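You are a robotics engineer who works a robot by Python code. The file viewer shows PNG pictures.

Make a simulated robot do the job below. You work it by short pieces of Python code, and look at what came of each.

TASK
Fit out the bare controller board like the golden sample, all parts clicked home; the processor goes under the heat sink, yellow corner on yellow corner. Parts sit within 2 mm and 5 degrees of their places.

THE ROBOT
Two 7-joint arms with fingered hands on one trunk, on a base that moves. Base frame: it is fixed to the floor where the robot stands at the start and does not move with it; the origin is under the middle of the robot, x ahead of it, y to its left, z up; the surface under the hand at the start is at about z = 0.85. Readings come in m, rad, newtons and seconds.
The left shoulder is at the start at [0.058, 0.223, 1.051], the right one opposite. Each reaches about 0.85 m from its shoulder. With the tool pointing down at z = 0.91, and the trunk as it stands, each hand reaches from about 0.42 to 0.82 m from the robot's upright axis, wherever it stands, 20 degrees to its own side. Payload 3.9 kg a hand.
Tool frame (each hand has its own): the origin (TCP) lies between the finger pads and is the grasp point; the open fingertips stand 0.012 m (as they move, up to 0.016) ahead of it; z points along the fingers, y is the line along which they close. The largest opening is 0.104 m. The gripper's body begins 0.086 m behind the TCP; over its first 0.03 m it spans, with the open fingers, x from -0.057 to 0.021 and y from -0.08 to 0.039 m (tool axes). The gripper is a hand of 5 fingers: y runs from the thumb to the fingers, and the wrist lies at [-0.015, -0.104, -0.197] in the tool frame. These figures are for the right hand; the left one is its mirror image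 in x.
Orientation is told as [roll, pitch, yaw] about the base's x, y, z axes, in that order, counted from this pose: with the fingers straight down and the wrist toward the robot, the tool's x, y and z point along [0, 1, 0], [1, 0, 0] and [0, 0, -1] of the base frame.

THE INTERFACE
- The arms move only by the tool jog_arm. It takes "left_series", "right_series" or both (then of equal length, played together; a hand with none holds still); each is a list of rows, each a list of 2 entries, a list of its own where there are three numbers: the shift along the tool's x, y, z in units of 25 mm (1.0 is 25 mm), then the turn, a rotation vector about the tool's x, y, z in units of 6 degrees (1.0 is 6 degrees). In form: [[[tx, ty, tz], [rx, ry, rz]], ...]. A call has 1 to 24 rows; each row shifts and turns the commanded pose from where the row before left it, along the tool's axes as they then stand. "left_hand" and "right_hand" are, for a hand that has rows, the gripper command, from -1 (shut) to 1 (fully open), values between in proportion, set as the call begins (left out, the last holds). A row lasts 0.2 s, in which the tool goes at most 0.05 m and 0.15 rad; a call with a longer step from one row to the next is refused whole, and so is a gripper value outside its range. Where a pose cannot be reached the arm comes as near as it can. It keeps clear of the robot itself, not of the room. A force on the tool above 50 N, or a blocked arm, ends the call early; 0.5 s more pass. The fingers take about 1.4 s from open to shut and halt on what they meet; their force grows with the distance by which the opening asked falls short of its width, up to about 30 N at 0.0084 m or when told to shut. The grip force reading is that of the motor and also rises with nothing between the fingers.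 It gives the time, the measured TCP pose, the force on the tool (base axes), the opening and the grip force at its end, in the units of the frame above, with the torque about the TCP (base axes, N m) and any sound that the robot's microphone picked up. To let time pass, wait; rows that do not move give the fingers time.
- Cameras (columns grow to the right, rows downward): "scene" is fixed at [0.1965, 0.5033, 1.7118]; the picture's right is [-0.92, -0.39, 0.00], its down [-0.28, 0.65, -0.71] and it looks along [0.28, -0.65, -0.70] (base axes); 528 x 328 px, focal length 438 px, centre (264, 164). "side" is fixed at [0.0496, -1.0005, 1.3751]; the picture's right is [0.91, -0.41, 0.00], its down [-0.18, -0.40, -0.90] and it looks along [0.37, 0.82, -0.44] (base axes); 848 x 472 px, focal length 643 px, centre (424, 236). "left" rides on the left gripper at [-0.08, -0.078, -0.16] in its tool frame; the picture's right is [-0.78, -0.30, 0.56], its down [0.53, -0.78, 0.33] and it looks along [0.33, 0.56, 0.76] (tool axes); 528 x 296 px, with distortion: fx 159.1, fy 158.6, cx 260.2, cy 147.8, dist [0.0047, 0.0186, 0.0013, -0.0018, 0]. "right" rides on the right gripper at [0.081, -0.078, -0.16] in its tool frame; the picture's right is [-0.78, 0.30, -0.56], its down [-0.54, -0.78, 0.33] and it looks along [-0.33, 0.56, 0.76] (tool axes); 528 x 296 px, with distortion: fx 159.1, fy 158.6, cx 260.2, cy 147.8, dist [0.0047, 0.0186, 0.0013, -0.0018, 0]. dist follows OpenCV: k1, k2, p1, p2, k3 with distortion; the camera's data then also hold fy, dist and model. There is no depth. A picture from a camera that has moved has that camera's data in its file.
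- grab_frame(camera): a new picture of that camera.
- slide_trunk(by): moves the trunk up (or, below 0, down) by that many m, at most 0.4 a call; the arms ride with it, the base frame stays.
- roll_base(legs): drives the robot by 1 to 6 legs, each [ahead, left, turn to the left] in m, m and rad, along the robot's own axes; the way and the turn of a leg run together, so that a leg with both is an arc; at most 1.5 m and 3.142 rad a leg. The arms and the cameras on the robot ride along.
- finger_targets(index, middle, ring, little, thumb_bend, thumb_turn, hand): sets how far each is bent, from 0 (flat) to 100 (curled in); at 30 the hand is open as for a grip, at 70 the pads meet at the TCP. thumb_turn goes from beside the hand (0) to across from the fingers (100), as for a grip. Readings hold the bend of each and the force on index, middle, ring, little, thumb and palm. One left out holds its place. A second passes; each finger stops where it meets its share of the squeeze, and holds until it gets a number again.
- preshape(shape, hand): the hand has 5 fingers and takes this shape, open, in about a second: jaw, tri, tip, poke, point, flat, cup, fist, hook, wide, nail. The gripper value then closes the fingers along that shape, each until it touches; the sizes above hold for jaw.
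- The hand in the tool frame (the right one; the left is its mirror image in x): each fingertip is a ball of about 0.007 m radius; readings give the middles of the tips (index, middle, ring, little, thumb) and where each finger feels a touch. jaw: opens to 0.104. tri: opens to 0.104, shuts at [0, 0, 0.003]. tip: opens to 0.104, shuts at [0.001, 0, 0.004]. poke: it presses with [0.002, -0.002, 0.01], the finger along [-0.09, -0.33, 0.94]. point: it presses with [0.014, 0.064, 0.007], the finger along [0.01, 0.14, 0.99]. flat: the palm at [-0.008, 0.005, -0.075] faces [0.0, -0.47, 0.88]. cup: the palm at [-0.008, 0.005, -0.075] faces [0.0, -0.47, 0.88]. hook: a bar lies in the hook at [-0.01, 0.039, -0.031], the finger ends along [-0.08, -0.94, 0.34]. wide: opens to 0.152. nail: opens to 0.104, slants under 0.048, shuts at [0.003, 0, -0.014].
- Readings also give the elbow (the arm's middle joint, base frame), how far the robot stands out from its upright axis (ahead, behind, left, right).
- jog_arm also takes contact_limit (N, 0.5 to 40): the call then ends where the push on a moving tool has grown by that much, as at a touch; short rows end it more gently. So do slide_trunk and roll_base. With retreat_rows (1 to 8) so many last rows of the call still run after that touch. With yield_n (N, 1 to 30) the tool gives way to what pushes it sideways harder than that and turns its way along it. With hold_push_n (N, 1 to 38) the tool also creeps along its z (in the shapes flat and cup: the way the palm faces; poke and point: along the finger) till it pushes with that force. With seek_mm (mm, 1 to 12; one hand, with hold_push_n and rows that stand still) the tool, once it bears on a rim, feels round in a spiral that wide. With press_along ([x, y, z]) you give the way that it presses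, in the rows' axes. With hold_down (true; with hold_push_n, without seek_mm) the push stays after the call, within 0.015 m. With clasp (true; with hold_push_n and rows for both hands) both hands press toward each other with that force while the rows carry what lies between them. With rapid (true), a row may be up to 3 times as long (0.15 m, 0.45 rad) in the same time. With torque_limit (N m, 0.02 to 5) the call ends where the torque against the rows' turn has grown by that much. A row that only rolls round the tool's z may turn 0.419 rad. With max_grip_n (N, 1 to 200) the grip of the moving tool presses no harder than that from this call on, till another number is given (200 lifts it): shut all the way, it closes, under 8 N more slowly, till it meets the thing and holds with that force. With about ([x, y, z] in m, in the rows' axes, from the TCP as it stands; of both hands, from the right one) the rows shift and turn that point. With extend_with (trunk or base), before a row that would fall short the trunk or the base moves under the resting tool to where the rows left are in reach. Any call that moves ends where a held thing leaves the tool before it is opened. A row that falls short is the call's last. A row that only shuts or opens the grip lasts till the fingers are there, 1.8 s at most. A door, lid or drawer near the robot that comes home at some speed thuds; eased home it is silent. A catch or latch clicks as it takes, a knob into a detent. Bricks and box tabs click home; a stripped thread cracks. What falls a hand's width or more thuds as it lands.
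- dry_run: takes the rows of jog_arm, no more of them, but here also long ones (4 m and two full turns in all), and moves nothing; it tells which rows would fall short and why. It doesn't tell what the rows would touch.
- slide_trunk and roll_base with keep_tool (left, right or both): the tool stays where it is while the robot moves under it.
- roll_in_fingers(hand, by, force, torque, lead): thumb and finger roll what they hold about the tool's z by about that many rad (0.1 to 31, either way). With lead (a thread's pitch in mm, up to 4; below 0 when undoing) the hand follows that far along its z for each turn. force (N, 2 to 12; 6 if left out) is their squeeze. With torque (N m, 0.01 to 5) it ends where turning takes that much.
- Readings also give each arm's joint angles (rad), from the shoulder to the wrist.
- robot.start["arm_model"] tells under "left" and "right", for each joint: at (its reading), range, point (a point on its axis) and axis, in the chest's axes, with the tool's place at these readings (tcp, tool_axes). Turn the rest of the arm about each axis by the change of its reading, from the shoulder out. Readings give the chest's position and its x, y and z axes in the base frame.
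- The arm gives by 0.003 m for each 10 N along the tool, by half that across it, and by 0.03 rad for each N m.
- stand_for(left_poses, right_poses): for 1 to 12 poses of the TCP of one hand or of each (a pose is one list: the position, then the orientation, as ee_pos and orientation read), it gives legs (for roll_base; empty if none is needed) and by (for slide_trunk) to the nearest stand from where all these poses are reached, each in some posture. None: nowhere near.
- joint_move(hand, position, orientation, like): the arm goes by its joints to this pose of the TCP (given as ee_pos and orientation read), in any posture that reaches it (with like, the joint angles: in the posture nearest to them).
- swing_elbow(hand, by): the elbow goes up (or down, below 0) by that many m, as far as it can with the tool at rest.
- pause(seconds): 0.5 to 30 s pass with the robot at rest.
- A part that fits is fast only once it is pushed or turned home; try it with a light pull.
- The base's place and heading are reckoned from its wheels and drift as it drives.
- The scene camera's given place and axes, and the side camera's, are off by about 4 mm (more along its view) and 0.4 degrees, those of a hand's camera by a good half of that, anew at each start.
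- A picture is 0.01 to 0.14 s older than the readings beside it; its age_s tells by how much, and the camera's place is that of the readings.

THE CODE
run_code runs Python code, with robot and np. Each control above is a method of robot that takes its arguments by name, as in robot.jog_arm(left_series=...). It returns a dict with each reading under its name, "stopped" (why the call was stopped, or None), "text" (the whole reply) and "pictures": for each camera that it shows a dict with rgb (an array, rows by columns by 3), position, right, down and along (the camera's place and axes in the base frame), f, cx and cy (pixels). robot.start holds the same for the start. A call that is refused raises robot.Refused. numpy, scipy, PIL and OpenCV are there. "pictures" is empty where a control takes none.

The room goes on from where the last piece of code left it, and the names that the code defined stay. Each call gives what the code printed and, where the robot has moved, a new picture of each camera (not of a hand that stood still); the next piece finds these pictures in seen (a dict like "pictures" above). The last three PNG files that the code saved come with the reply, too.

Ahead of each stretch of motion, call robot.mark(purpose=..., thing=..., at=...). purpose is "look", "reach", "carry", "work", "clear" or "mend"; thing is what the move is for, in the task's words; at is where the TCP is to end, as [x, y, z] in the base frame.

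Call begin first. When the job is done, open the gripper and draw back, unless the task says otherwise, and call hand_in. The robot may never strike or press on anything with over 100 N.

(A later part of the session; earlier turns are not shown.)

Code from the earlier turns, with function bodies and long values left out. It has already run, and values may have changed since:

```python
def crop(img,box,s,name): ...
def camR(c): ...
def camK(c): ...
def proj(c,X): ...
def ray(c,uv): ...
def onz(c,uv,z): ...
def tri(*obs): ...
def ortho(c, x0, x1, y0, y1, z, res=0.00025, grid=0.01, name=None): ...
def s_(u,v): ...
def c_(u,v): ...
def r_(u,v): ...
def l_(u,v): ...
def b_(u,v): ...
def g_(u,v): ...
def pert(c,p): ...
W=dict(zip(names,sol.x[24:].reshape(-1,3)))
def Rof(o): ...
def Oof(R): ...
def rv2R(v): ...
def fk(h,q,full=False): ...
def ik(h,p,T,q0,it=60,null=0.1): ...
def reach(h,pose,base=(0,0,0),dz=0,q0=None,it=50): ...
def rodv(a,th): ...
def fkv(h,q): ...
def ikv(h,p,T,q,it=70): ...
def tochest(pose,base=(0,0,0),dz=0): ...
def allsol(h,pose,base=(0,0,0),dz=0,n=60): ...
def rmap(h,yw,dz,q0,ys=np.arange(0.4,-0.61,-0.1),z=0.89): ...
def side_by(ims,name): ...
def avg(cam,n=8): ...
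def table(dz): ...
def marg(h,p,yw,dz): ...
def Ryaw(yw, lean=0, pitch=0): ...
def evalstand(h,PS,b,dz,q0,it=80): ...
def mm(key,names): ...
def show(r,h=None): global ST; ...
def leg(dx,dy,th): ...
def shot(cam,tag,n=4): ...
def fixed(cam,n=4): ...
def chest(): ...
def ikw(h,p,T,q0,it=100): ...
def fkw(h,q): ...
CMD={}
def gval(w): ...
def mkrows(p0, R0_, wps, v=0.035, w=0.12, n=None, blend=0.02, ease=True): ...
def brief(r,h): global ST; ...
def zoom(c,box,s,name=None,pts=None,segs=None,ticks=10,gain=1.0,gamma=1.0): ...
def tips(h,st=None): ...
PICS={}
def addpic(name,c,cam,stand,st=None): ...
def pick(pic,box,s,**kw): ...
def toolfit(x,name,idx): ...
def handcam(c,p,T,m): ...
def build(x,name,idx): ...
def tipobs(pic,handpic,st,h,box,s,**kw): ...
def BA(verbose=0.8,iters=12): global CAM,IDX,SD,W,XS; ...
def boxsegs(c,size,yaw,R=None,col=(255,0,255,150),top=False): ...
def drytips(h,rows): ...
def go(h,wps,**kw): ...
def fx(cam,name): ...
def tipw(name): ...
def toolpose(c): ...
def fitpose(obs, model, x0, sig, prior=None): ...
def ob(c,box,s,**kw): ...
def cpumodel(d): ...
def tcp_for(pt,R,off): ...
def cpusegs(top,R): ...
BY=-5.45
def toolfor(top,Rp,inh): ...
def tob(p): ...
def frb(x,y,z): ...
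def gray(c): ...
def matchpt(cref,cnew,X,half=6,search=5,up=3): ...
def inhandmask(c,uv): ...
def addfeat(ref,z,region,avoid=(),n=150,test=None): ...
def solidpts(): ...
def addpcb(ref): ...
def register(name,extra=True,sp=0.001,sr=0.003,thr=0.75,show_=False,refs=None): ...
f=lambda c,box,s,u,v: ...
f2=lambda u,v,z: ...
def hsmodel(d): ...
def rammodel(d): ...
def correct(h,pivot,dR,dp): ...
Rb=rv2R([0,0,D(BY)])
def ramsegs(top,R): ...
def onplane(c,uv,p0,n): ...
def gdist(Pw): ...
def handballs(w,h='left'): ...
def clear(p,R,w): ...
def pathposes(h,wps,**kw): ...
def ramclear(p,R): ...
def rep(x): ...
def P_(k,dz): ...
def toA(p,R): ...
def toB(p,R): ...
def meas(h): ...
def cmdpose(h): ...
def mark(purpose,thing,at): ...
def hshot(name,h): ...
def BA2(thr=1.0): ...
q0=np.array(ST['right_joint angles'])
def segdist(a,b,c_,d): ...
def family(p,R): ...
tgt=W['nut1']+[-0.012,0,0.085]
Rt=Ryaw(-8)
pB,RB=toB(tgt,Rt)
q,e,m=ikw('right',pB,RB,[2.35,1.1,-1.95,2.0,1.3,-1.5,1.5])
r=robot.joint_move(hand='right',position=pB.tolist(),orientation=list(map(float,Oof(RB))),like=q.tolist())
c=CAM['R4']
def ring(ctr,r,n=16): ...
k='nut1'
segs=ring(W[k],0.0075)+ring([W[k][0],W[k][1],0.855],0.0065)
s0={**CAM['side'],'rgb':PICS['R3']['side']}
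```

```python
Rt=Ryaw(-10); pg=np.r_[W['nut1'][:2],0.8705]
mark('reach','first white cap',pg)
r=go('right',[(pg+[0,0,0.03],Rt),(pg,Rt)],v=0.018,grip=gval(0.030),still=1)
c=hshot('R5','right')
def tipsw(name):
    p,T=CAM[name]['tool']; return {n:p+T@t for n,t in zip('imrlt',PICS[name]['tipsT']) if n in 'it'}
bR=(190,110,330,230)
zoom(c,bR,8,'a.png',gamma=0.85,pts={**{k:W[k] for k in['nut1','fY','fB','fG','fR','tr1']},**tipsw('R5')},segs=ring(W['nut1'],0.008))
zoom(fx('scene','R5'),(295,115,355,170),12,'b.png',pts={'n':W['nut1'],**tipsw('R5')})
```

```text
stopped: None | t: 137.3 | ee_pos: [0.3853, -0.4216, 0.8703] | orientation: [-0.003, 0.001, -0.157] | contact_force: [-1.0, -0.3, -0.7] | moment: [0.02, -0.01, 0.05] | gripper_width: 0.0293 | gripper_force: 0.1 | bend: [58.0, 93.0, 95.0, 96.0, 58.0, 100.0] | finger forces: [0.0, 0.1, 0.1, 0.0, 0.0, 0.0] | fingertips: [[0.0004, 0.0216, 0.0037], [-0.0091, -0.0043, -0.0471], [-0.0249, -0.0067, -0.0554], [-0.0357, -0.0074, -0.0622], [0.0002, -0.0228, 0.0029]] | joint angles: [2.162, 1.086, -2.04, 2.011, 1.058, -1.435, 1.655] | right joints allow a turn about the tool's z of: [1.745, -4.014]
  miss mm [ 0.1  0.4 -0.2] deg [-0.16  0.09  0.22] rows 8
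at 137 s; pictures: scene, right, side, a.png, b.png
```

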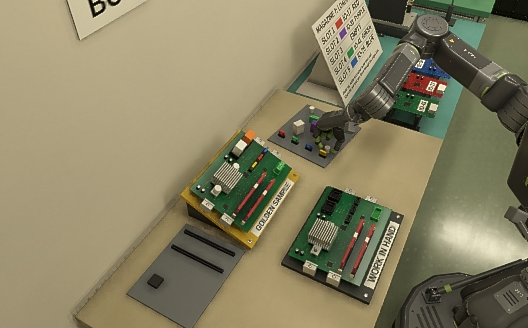

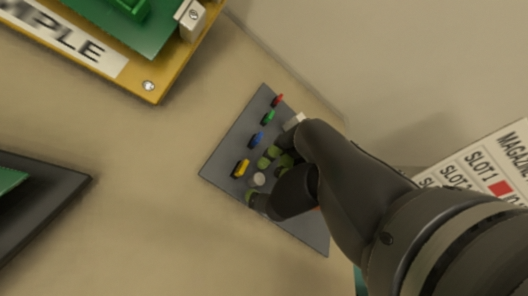

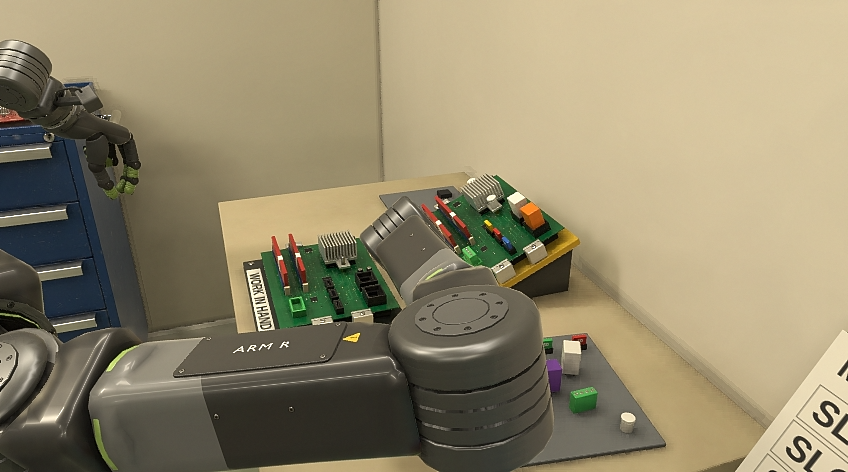

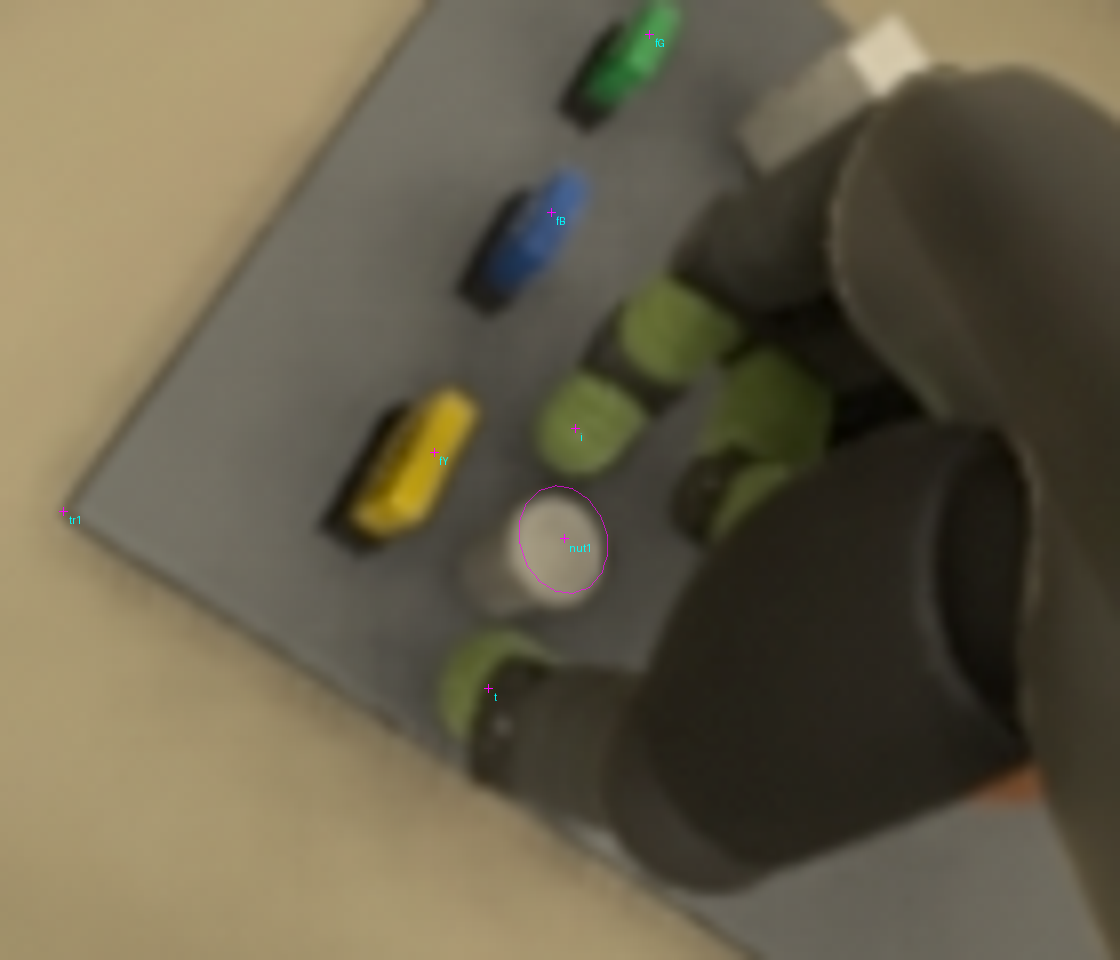

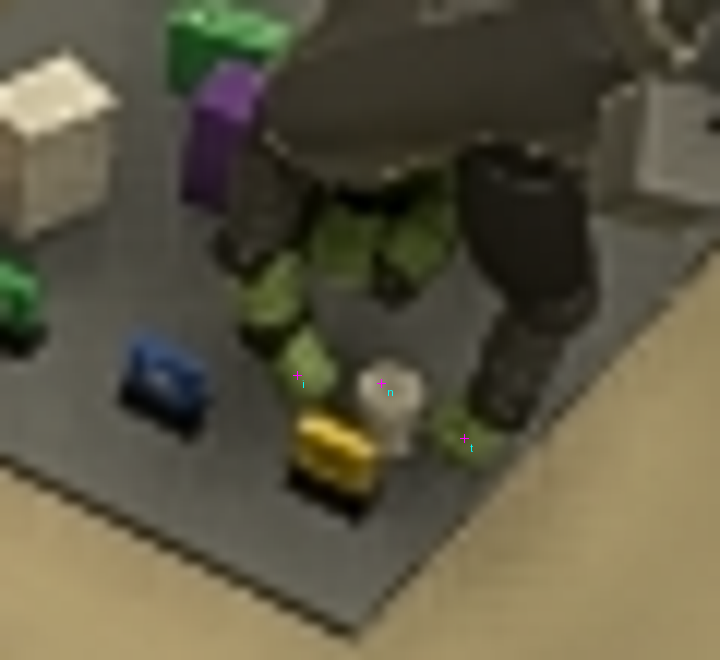

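```python
pick('R5',bR,8,nut1=(557,548),fY=(433,455),fB=(557,212),tr1=(62,512))
st={'right_fingertips':PICS['R5']['tipsT']}
tipobs('R5','R5',st,'right',bR,8,i=(583,425),t=(497,688))
tipobs('scene','R5',st,'right',(295,115,355,170),12,i=(308,374),t=(462,432))
import io,contextlib
def quiet(f,*a,**k):
    b=io.StringIO()
    with contextlib.redirect_stdout(b): o=f(*a,**k)
    return b.getvalue()
def BAq():
    t=quiet(BA2,1.3).split('\n'); print('\n'.join(l for l in t if l.startswith(('right','st2','R','  off','rms')))); print([l for l in t if l.startswith('tips')][0][-160:])
BAq(); c=CAM['R5']; p,T=c['tool']
print('cap in tool',np.round(T.T@(W['nut1']-p)*1000,1),W['nut1'],'tool-cmd',np.round((p-CMD['right'][0])*1000,1))
```

```text
right [ 1.3  0.3  2.4 -3.7 -1.3  1.4] +- [0.4 0.3 0.5 1.1 1.2 1.4]
st2 [  6.2   0.4 -13.6] +- [0.8 0.8 1.6]
R2 [ 0.2 -0.1 -0.3  0.4  0.3 -0.1]
R3 [-0.3 -0.1  0.7  0.   0.4 -0.9]
R4 [ 0.2  0.5  0.2 -0.2 -0.2  0.5]
R5 [ 0.2 -0.1  0.1 -0.1  0.2  0.2]
  off pcbFL R3 [-1.3  0.1]
  off r1NL L16 [-1.5 -1. ]
rms px 0.2840099265165964
-0.0], [0.4, 0.1], [-0.4, 0.1], [-0.2, 0.8], [-0.1, -0.8], [0.4, 0.2], [0.4, 0.1], [-0.5, 0.3], [0.1, -1.9], [-0.8, 0.4], [-0.7, 0.1], [-1.0, -0.1], [0.1, 0.4]]
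cap in tool [ 0.2 -0.6 -3.3] [ 0.3854 -0.4264  0.8738] tool-cmd [0.3 0.  0. ]
at 137 s; pictures: none, as the robot has not moved
```

```python
pc,Rc=CMD['right']
r=go('right',[(pc+Rc@[0.0004,-0.0003,0],Rc)],n=1,grip=-1,max_grip_n=7,still=4)
c=hshot('R6','right')
zoom(c,bR,8,'a.png',gamma=0.85,pts={**tipsw('R6')},segs=ring(W['nut1'],0.008))
```

```text
stopped: None | t: 139.8 | ee_pos: [0.3854, -0.4217, 0.8706] | orientation: [-0.003, 0.001, -0.159] | contact_force: [1.5, 0.8, -0.6] | mean force: [0.12, 0.0, -0.05] | moment: [0.02, 0.03, -0.03] | gripper_width: 0.0102 | gripper_force: 7.3 | bend: [68.0, 100.0, 100.0, 100.0, 65.0, 100.0] | finger forces: [5.7, 0.0, 0.0, 0.0, 5.6, 0.0] | fingertips: [[0.0003, 0.0097, 0.0036], [-0.0074, -0.003, -0.0582], [-0.025, -0.0056, -0.0642], [-0.0375, -0.0068, -0.0699], [-0.001, -0.0128, 0.0034]] | touch: [[0.0014, 0.0064, 0.0029], -, -, -, [-0.0005, -0.008, 0.0021]] | joint angles: [2.162, 1.086, -2.04, 2.011, 1.058, -1.435, 1.655] | right joints allow a turn about the tool's z of: [1.745, -4.014]
  miss mm [ 0.4 -0.2  0.1] deg [-0.16  0.09  0.11] rows 5
at 140 s; pictures: scene, right, side, a.png
```

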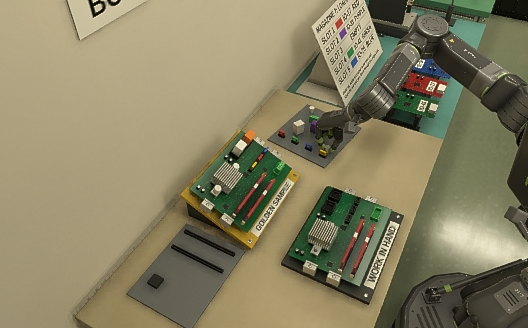

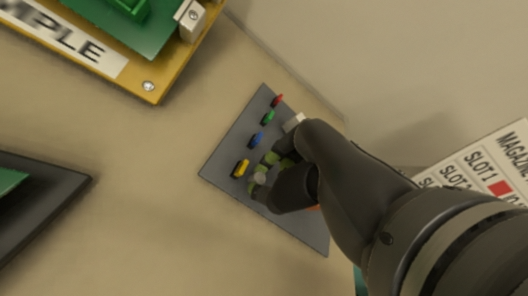

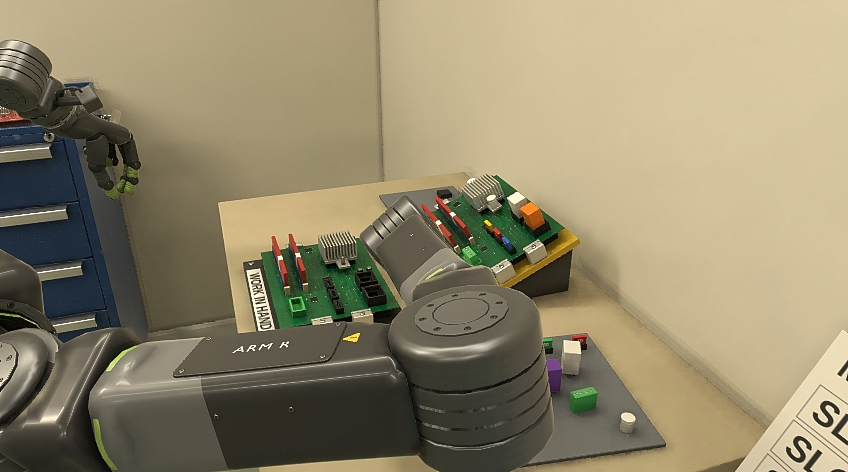

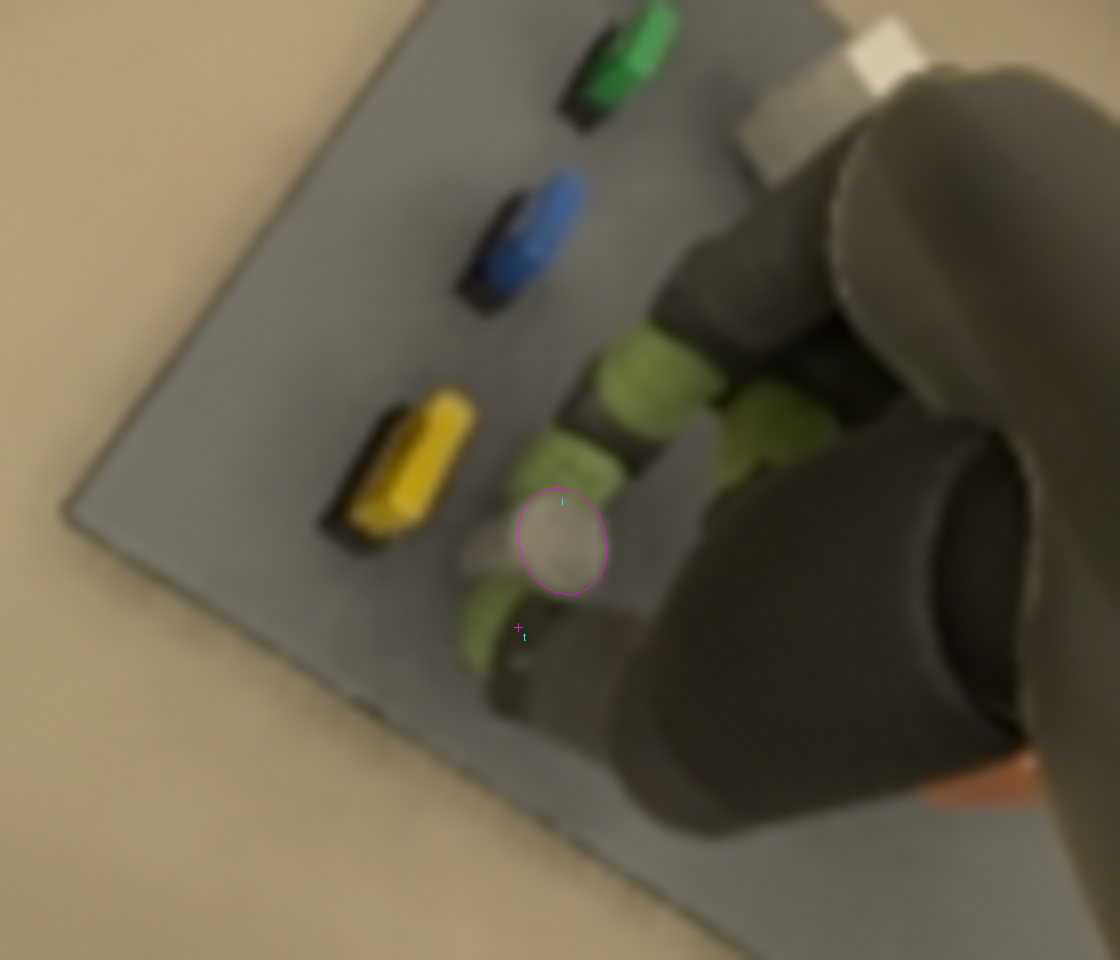

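```python
pc,Rc=CMD['right']; Rd=Ryaw(BY)
capT=np.array([0.0003,-0.0008,-0.0033])
pH=np.r_[W['studR'][:2],0.9315]-Rd@capT; print(pH,tob(W['studR']),tob(W['studL']))
wps=[(pc+[0,0,0.03],Rc),(np.array([0.36,-0.36,0.945]),Rc),(pH+[0.003,-0.03,0.022],Rd),(pH+[0,0,0.012],Rd),(pH,Rd)]
pH[2]=0.9285; wps[-1]=(pH,Rd)
mark('carry','first white cap',pH)
r=go('right',wps,v=0.035,max_grip_n=10,grip=-1)
c=hshot('R7','right')
zoom(c,(130,70,330,250),6,'a.png',gamma=0.8,pts={**{k:W[k] for k in['studR','studL','capC','capD','postFR','postNR','chip2','chip3','r1FL','r1NL','f1NL','f1FL','capA','capB']},**tipsw('R7')})
zoom(fx('side','R7'),(305,205,395,295),10,'b.png',pts={'s':W['studR'],**tipsw('R7')})
zoom(fx('scene','R7'),(300,195,360,255),14,'c.png',pts={'s':W['studR'],**tipsw('R7')})
```

```text
[ 0.2985 -0.1413  0.9282] [  0.  -40.3 907.9] [  0.2  41.2 907.6]
stopped: None | t: 143.6 | ee_pos: [0.2942, -0.1381, 0.9305] | orientation: [0.0, 0.002, -0.082] | contact_force: [0.2, -0.5, 0.5] | moment: [0.0, -0.03, -0.04] | gripper_width: 0.0076 | gripper_force: 9.6 | bend: [67.0, 100.0, 100.0, 100.0, 66.0, 100.0] | finger forces: [8.8, 0.0, 0.1, 0.0, 8.8, 0.1] | fingertips: [[0.0003, 0.0097, 0.0036], [-0.0071, -0.003, -0.0596], [-0.0252, -0.004, -0.0659], [-0.0375, -0.0068, -0.0699], [0.0008, -0.0125, 0.0034]] | touch: [[0.0007, 0.0062, 0.0034], -, -, -, [0.0002, -0.0072, 0.0024]] | joint angles: [2.129, 0.237, -1.852, 1.525, 1.339, -1.59, 1.859] | right joints allow a turn about the tool's z of: [1.396, -2.967]
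  miss mm [ 0.  -0.4  2. ] deg [ 0.01  0.11 -0.03] rows 13
at 144 s; pictures: scene, right, side, a.png, b.png, c.png
```

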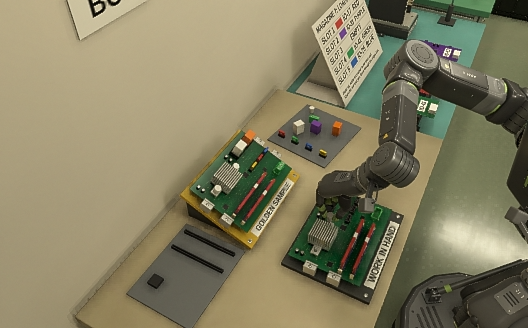

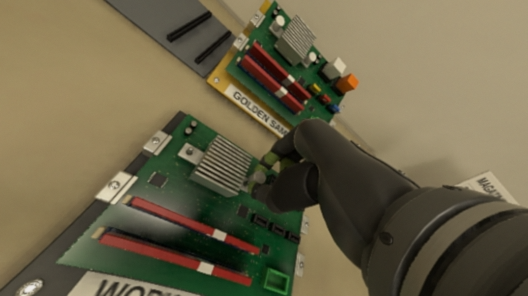

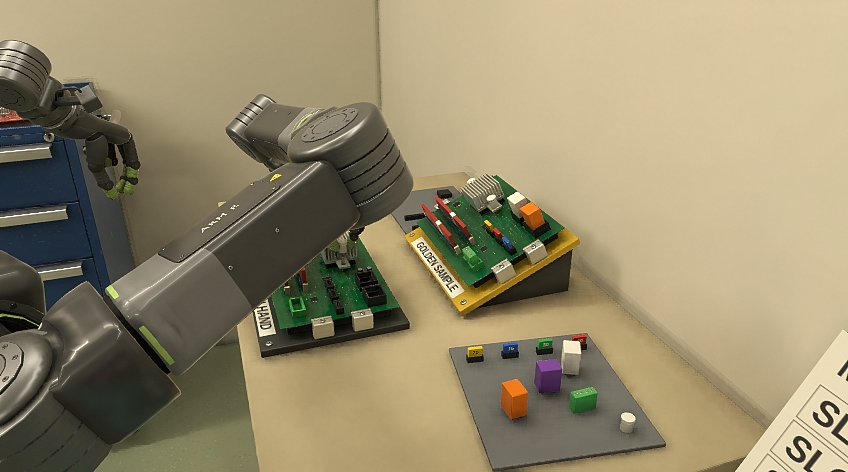

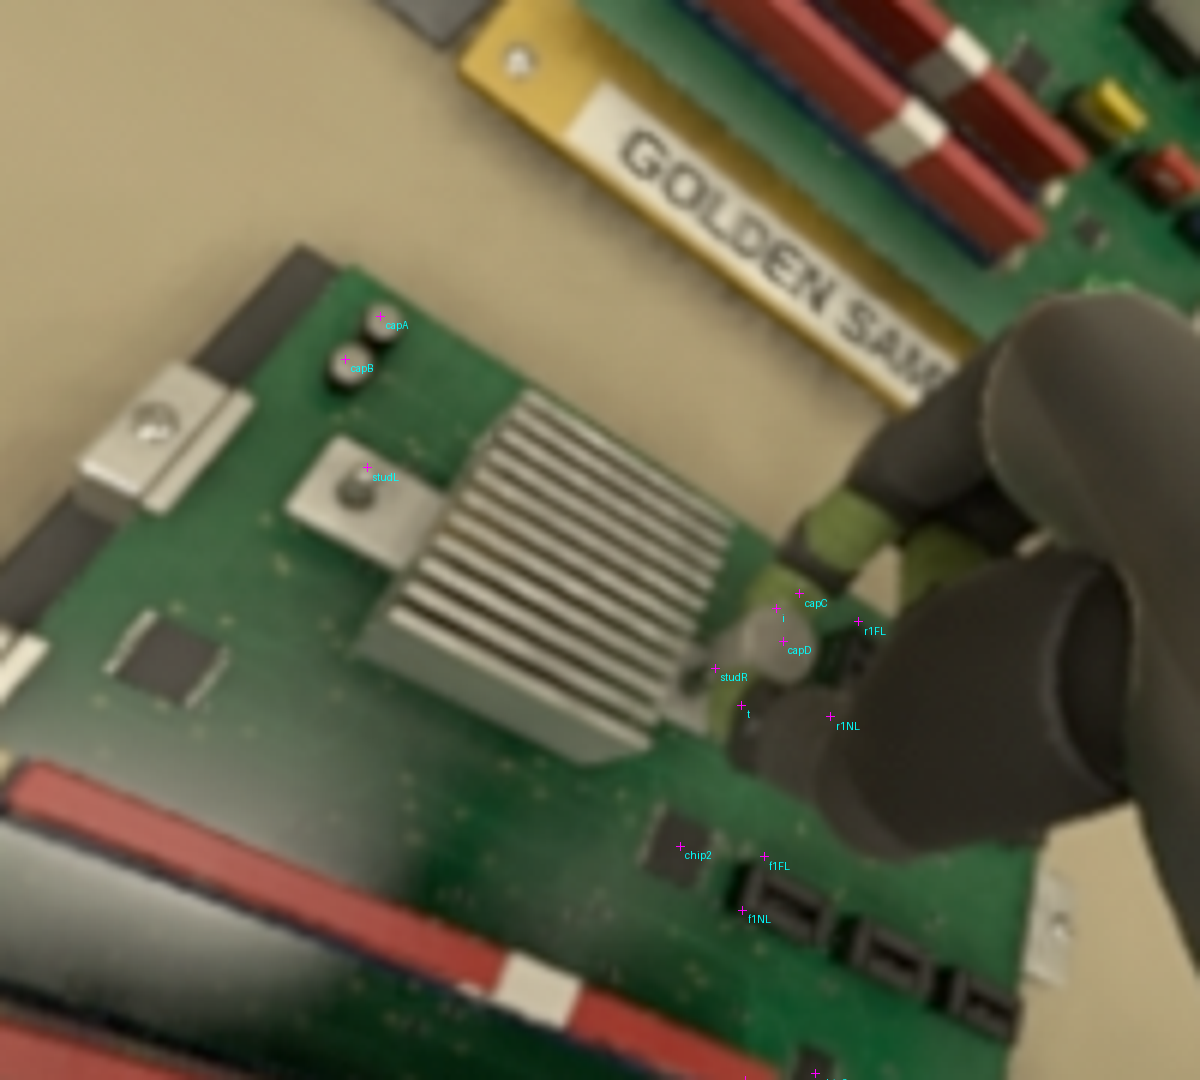

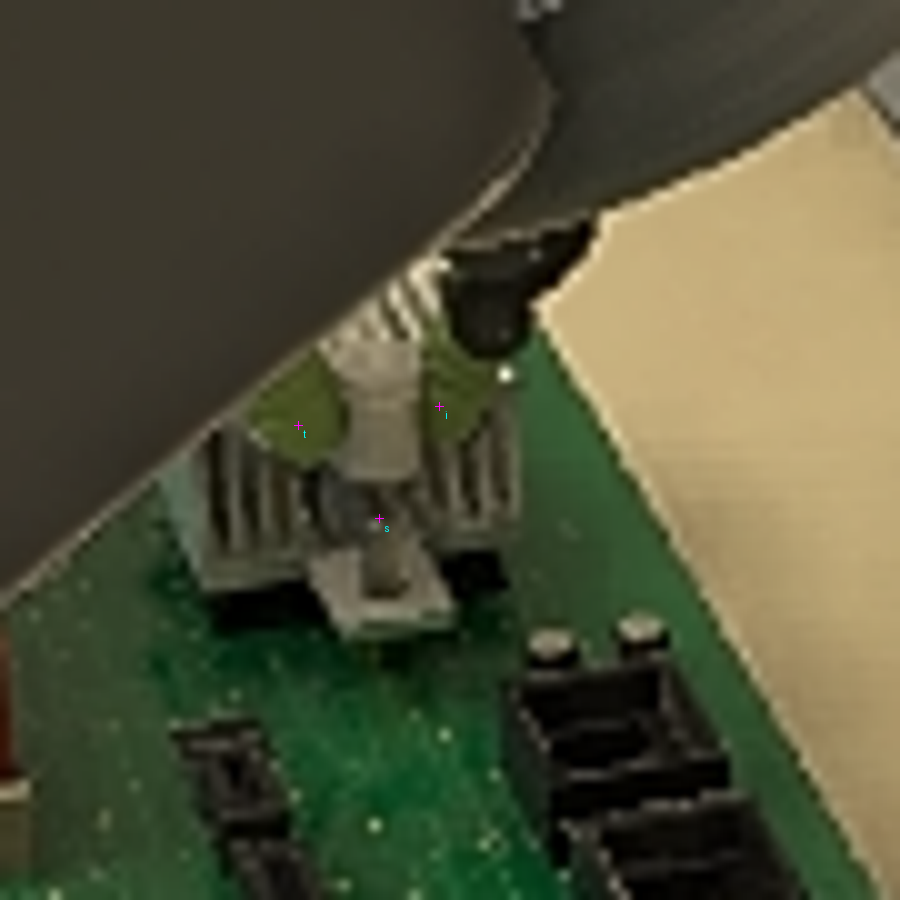

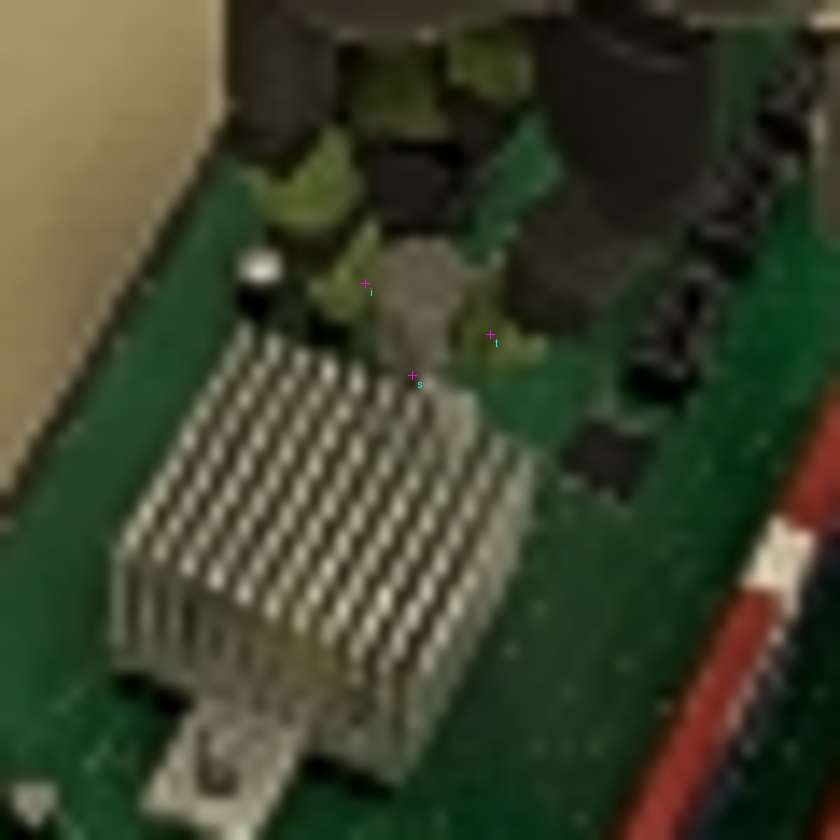

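```python
b7=(130,70,330,250)
pick('R7',b7,6,capA=(383,321),capB=(350,364),chip2=(683,847),chip1=(167,658),baseFL=(302,243),pcbFL=(349,265),gscrL=(519,61),glab1=(923,121),glab2=(963,47),gNL=(459,67))
st={'right_fingertips':PICS['R7']['tipsT']}
tipobs('side','R7',st,'right',(305,205,395,295),10,t=(302,418),i=(446,400))
BAq(); c=CAM['R7']; p,T=c['tool']; print('tool-cmd',np.round((p-CMD['right'][0])*1000,1))
def capsegs(top,ax=(0,0,-1)):
    ax=np.array(ax,float); return ring(top,0.008)+ring(top+ax*0.018,0.0065)
ct=p+T@capT; print('cap top',tob(ct),'stud',tob(W['studR']))
segs=capsegs(ct)+[(a,b,(255,255,0,200)) for k in('studR','studL') for a,b in ring(W[k]-[0,0,0.012],0.003)+[(W[k],W[k]-[0,0,0.012])]]
side_by([zoom(c,(232,162,277,200),16,gamma=0.7,segs=segs),zoom(c,(232,162,277,200),16,gamma=0.7)],'a.png')
side_by([zoom(fx('side','R7'),(325,232,362,272),18,gamma=0.8,segs=segs),zoom(fx('side','R7'),(325,232,362,272),18,gamma=0.8)],'b.png')
side_by([zoom(c,(172,135,212,170),16,gamma=0.8,segs=segs),zoom(fx('scene','R7'),(318,206,342,230),24,gamma=0.8,segs=segs)],'c.png')
```

```text
right [ 1.5  0.1  2.1 -3.8 -1.3  1.7] +- [0.4 0.3 0.4 1.  1.2 1.3]
st2 [  6.5   0.7 -14.2] +- [0.6 0.8 1.5]
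R2 [ 0.2 -0.2 -0.4  0.3  0.4 -0.1]
R3 [-0.3 -0.2  0.7 -0.4  0.3 -0.5]
R4 [ 0.2  0.3  0.  -0.3 -0.2  0.6]
R5 [ 0.2 -0.3  0.1 -0.1  0.2  0.2]
R7 [ 0.1  0.4  0.6  0.5 -0.5 -0.3]
  off baseFL L30 [-0.3  1.3]
  off pcbFL R3 [-1.4  0.1]
  off r1NL L16 [-1.5 -1. ]
rms px 0.2846999232315508
.2], [-0.2, 0.8], [-0.1, -0.7], [0.4, 0.2], [0.4, 0.1], [-0.5, 0.3], [0.2, -2.1], [-0.7, 0.4], [-0.7, -0.0], [-1.0, -0.1], [0.1, 0.4], [-0.3, 0.2], [-0.5, 0.1]]
tool-cmd [0.1 0.3 1.5]
cap top [  0.3 -39.9 933.3] stud [ -0.  -40.3 907.8]
at 144 s; pictures: a.png, b.png, c.png
```

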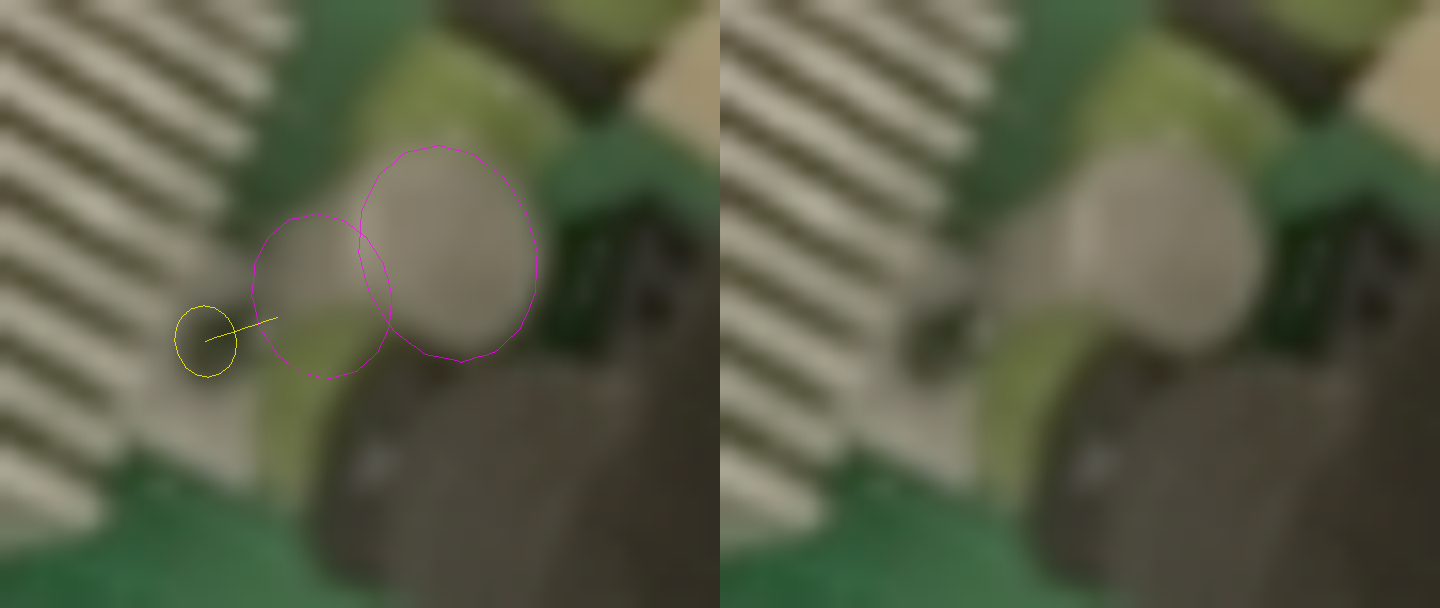

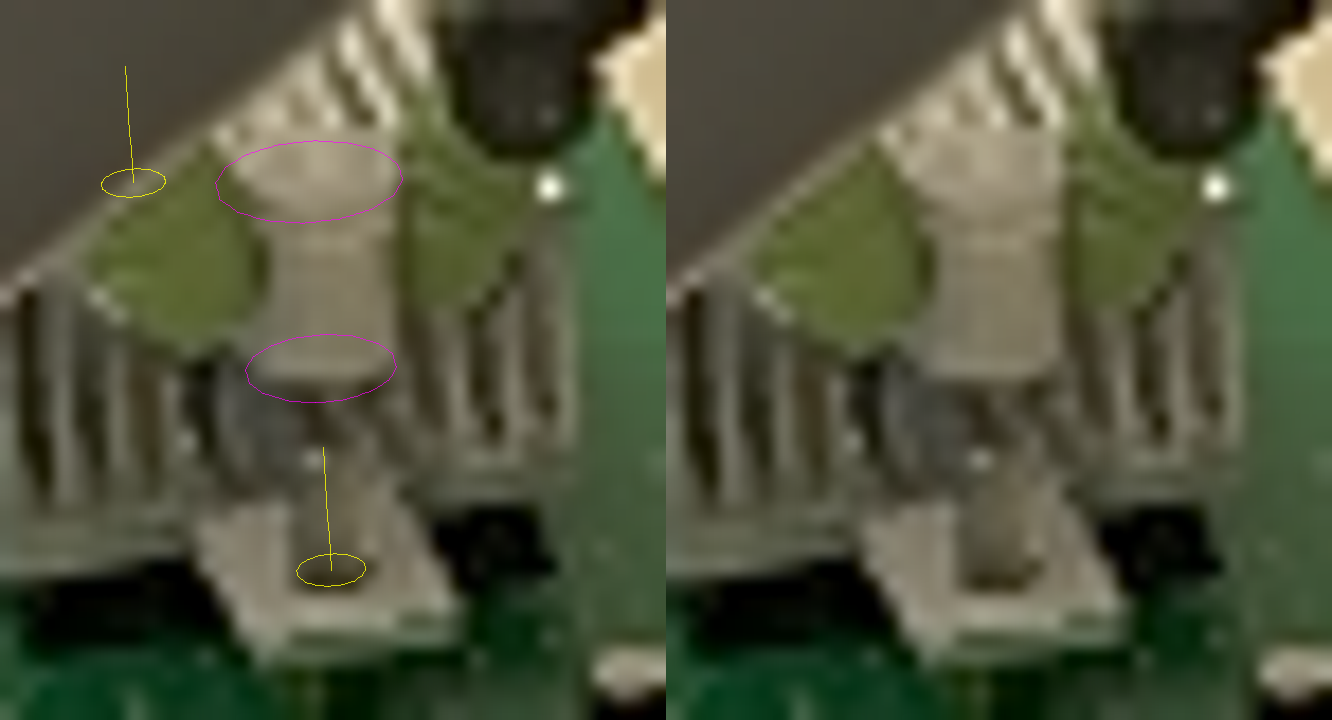

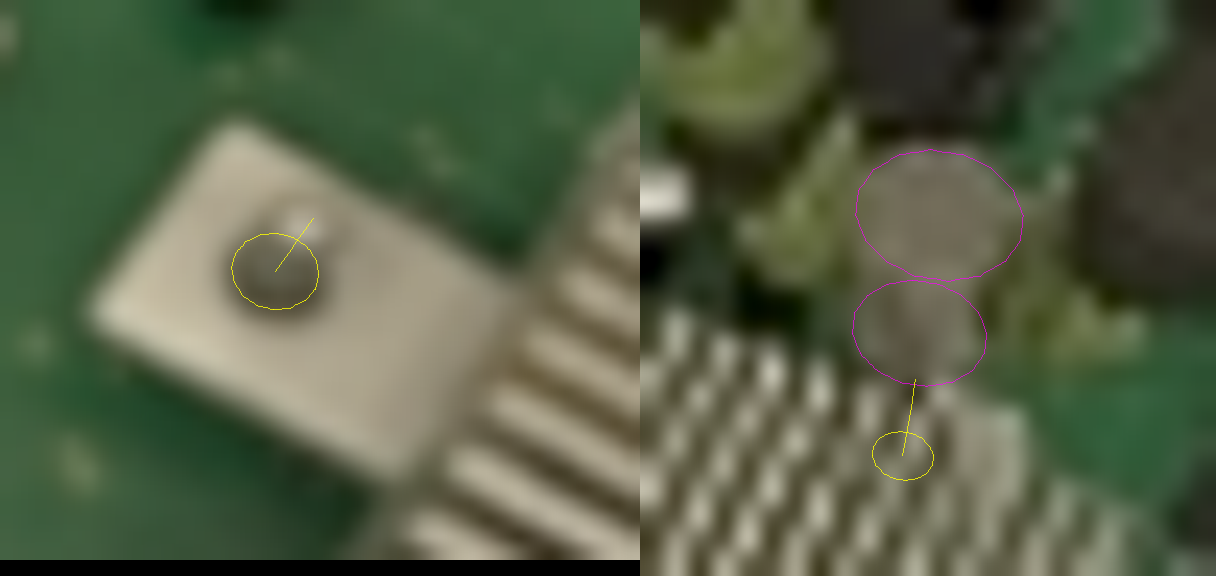

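```python
pc,Rc=CMD['right']; pc=pc+Rb@[-0.0003,-0.0004,0]
mark('work','first white cap',pc-[0,0,0.0205])
r=go('right',[(pc-[0,0,0.004],Rc),(pc-[0,0,0.023],Rc)],v=0.003,blend=0.002,contact_limit=4)
c=hshot('R8','right')
segs=capsegs(np.r_[W['studR'][:2],0.913])
side_by([zoom(c,(232,162,277,200),16,gamma=0.7,segs=segs),zoom(fx('side','R8'),(325,232,362,272),18,gamma=0.8,segs=segs)],'a.png')
```

```text
stopped: stopped in row 10 (right hand): the force on the tool changed by as much as was asked; the commanded pose now lies on the row's line, as far along as the tool got | t: 146.2 | ee_pos: [0.2949, -0.1381, 0.9101] | orientation: [0.0, 0.0, -0.082] | contact_force: [0.3, -0.8, 2.0] | moment: [0.03, -0.02, -0.03] | gripper_width: 0.0076 | gripper_force: 9.7 | bend: [68.0, 100.0, 100.0, 100.0, 66.0, 100.0] | finger forces: [9.7, 0.0, 0.0, 0.0, 9.3, 0.1] | fingertips: [[0.0025, 0.0087, 0.0045], [-0.0071, -0.003, -0.0596], [-0.0252, -0.004, -0.0659], [-0.0375, -0.0068, -0.0699], [0.0004, -0.0129, 0.0032]] | touch: [[0.0014, 0.0058, 0.0033], -, -, -, [0.0004, -0.0079, 0.0018]] | joint angles: [2.107, 0.232, -1.88, 1.539, 1.319, -1.562, 1.89] | right joints allow a turn about the tool's z of: [1.396, -3.142] | stopped in row 10 (right hand): the force on the tool changed by as much as was asked; the commanded pose now lies on the row's line, as far along as the tool got
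  miss mm [ 1.1 -0.   4.6] deg [ 0.    0.   -0.03] rows 10
  cmd now [ 0.2981 -0.1417  0.909 ] [ 0.    0.   -5.45]
at 146 s; pictures: scene, right, side, a.png
```

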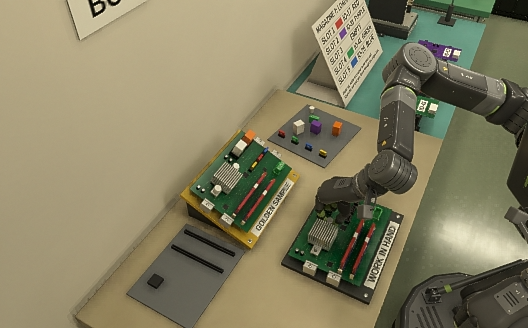

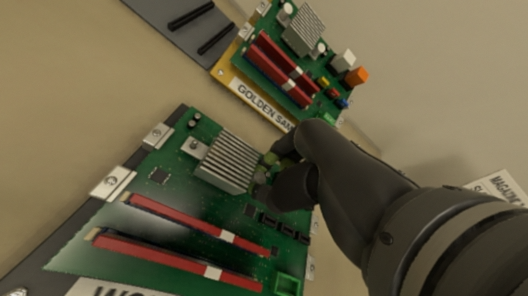

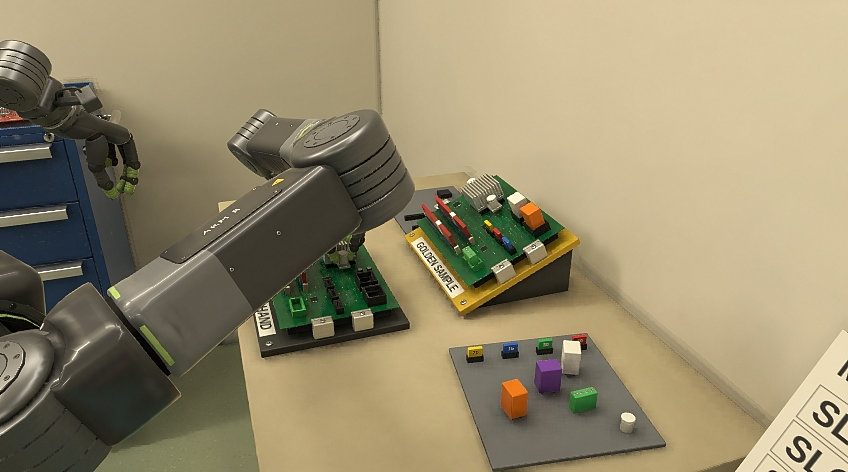

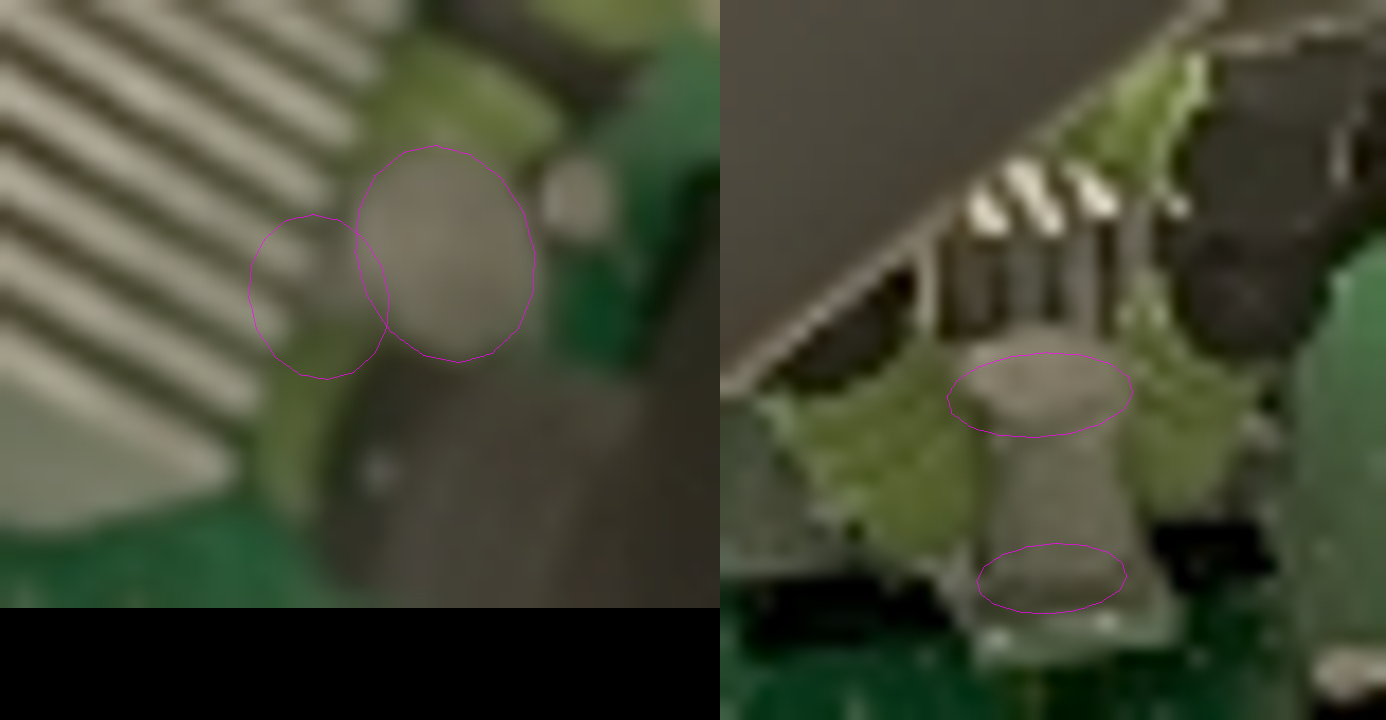

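```python
pc,Rc=CMD['right']
r=go('right',[(pc-[0,0,0.008],Rc)],v=0.002,contact_limit=9,grip=-1,max_grip_n=14)
c=hshot('R9','right')
side_by([zoom(c,(232,162,277,200),16,gamma=0.7,segs=segs),zoom(fx('side','R9'),(325,232,362,272),18,gamma=0.8,segs=segs)],'a.png')
```

```text
stopped: stopped in row 7 (right hand): the force on the tool changed by as much as was asked; the commanded pose now lies on the row's line, as far along as the tool got | t: 148.1 | ee_pos: [0.2936, -0.139, 0.9076] | orientation: [-0.002, -0.001, -0.081] | contact_force: [1.4, -2.4, 3.2] | moment: [-0.01, -0.01, -0.03] | gripper_width: 0.0089 | gripper_force: 13.8 | bend: [68.0, 100.0, 100.0, 100.0, 66.0, 100.0] | finger forces: [13.8, 0.1, 0.1, 0.0, 13.2, 0.1] | fingertips: [[0.0025, 0.0087, 0.0045], [-0.0071, -0.003, -0.0596], [-0.0252, -0.004, -0.0659], [-0.0375, -0.0068, -0.0699], [0.0002, -0.0125, 0.0028]] | touch: [[0.0018, 0.005, 0.0036], -, -, -, [0.0, -0.0076, 0.0019]] | joint angles: [2.101, 0.232, -1.88, 1.539, 1.314, -1.564, 1.892] | right joints allow a turn about the tool's z of: [1.396, -3.142] | heard: snap | stopped in row 7 (right hand): the force on the tool changed by as much as was asked; the commanded pose now lies on the row's line, as far along as the tool got
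  miss mm [-0.  -0.7  6.6] deg [-0.12 -0.05 -0.  ] rows 7
  cmd now [ 0.2981 -0.1417  0.907 ] [ 0.    0.   -5.45]
at 148 s; pictures: scene, side, a.png
```

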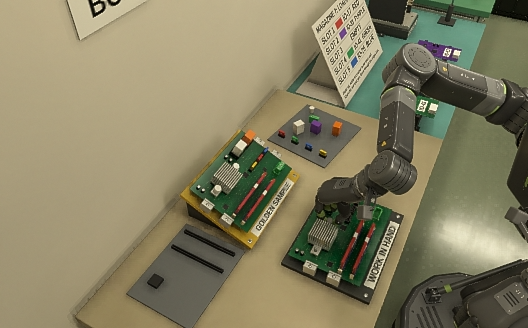

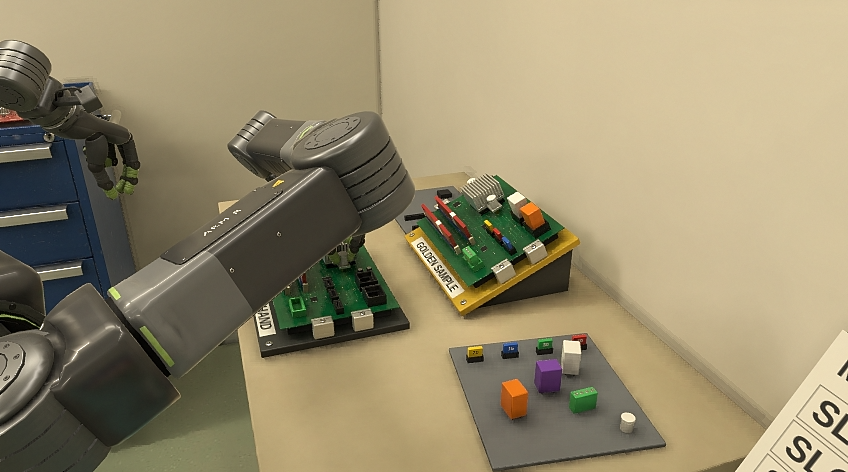

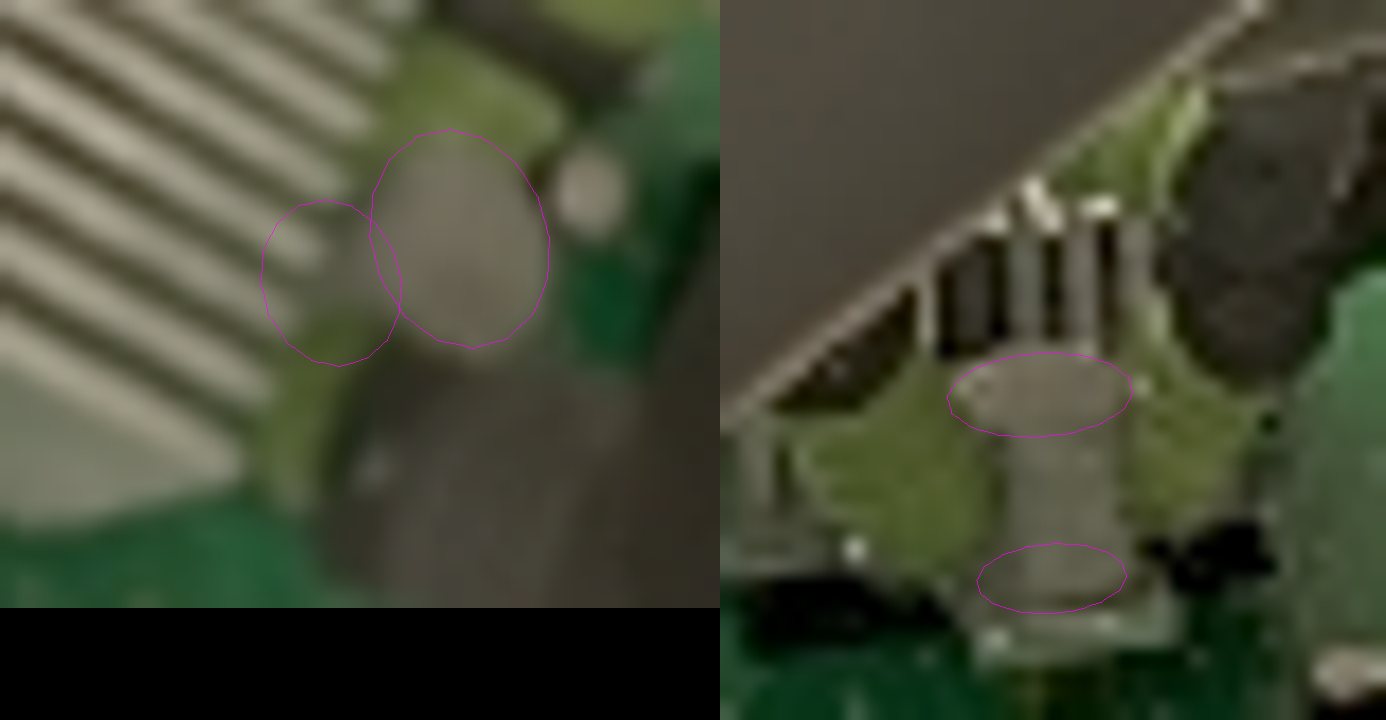

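```python
pc,Rc=CMD['right']
mark('work','first white cap (light pull)',pc+[0,0,0.002])
r=go('right',[(pc+[0,-0.0005,0.0045],Rc)],n=3,still=2)
zoom({**CAM['side'],'rgb':avg('side',4)['rgb']},(325,232,362,272),14,'a.png',gamma=0.8,segs=segs)
Rt=Ryaw(-3); pg=np.r_[W['nut2'][:2],0.871]
wps=[(pc+[0,-0.002,0.03],Rc),(pc+[0.005,-0.04,0.045],Rc),(np.array([0.37,-0.42,0.95]),Rt),(pg+[-0.01,0.015,0.07],Rt),(pg+[0,0,0.04],Rt)]
go('right',wps,v=0.04,dry=True)
```

```text
stopped: None | t: 149.1 | ee_pos: [0.2938, -0.1394, 0.9093] | orientation: [-0.002, -0.001, -0.079] | contact_force: [0.6, 0.3, -5.6] | mean force: [0.59, -0.29, -5.14] | moment: [0.02, -0.07, 0.06] | gripper_width: 0.0085 | gripper_force: 14.1 | bend: [68.0, 100.0, 100.0, 100.0, 66.0, 100.0] | finger forces: [13.2, 0.1, 0.0, 0.0, 13.1, 0.0] | fingertips: [[0.0008, 0.0089, 0.0045], [-0.0071, -0.003, -0.0596], [-0.0252, -0.004, -0.0659], [-0.0375, -0.0068, -0.0699], [0.0006, -0.0126, 0.0026]] | touch: [[0.0014, 0.0061, 0.0032], -, -, -, [0.0005, -0.0085, 0.0015]] | joint angles: [2.105, 0.236, -1.876, 1.546, 1.316, -1.567, 1.892] | right joints allow a turn about the tool's z of: [1.396, -3.142]
  miss mm [ 0.2 -0.7 -2.2] deg [-0.12 -0.05  0.11] rows 5
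every row is in reach
right fingertips at the last pose, as now bent (base frame): [[0.493, -0.581, 0.907], [0.481, -0.59, 0.97], [0.479, -0.607, 0.977], [0.476, -0.619, 0.981], [0.471, -0.58, 0.908]]
at 149 s; pictures: scene, side, a.png
```

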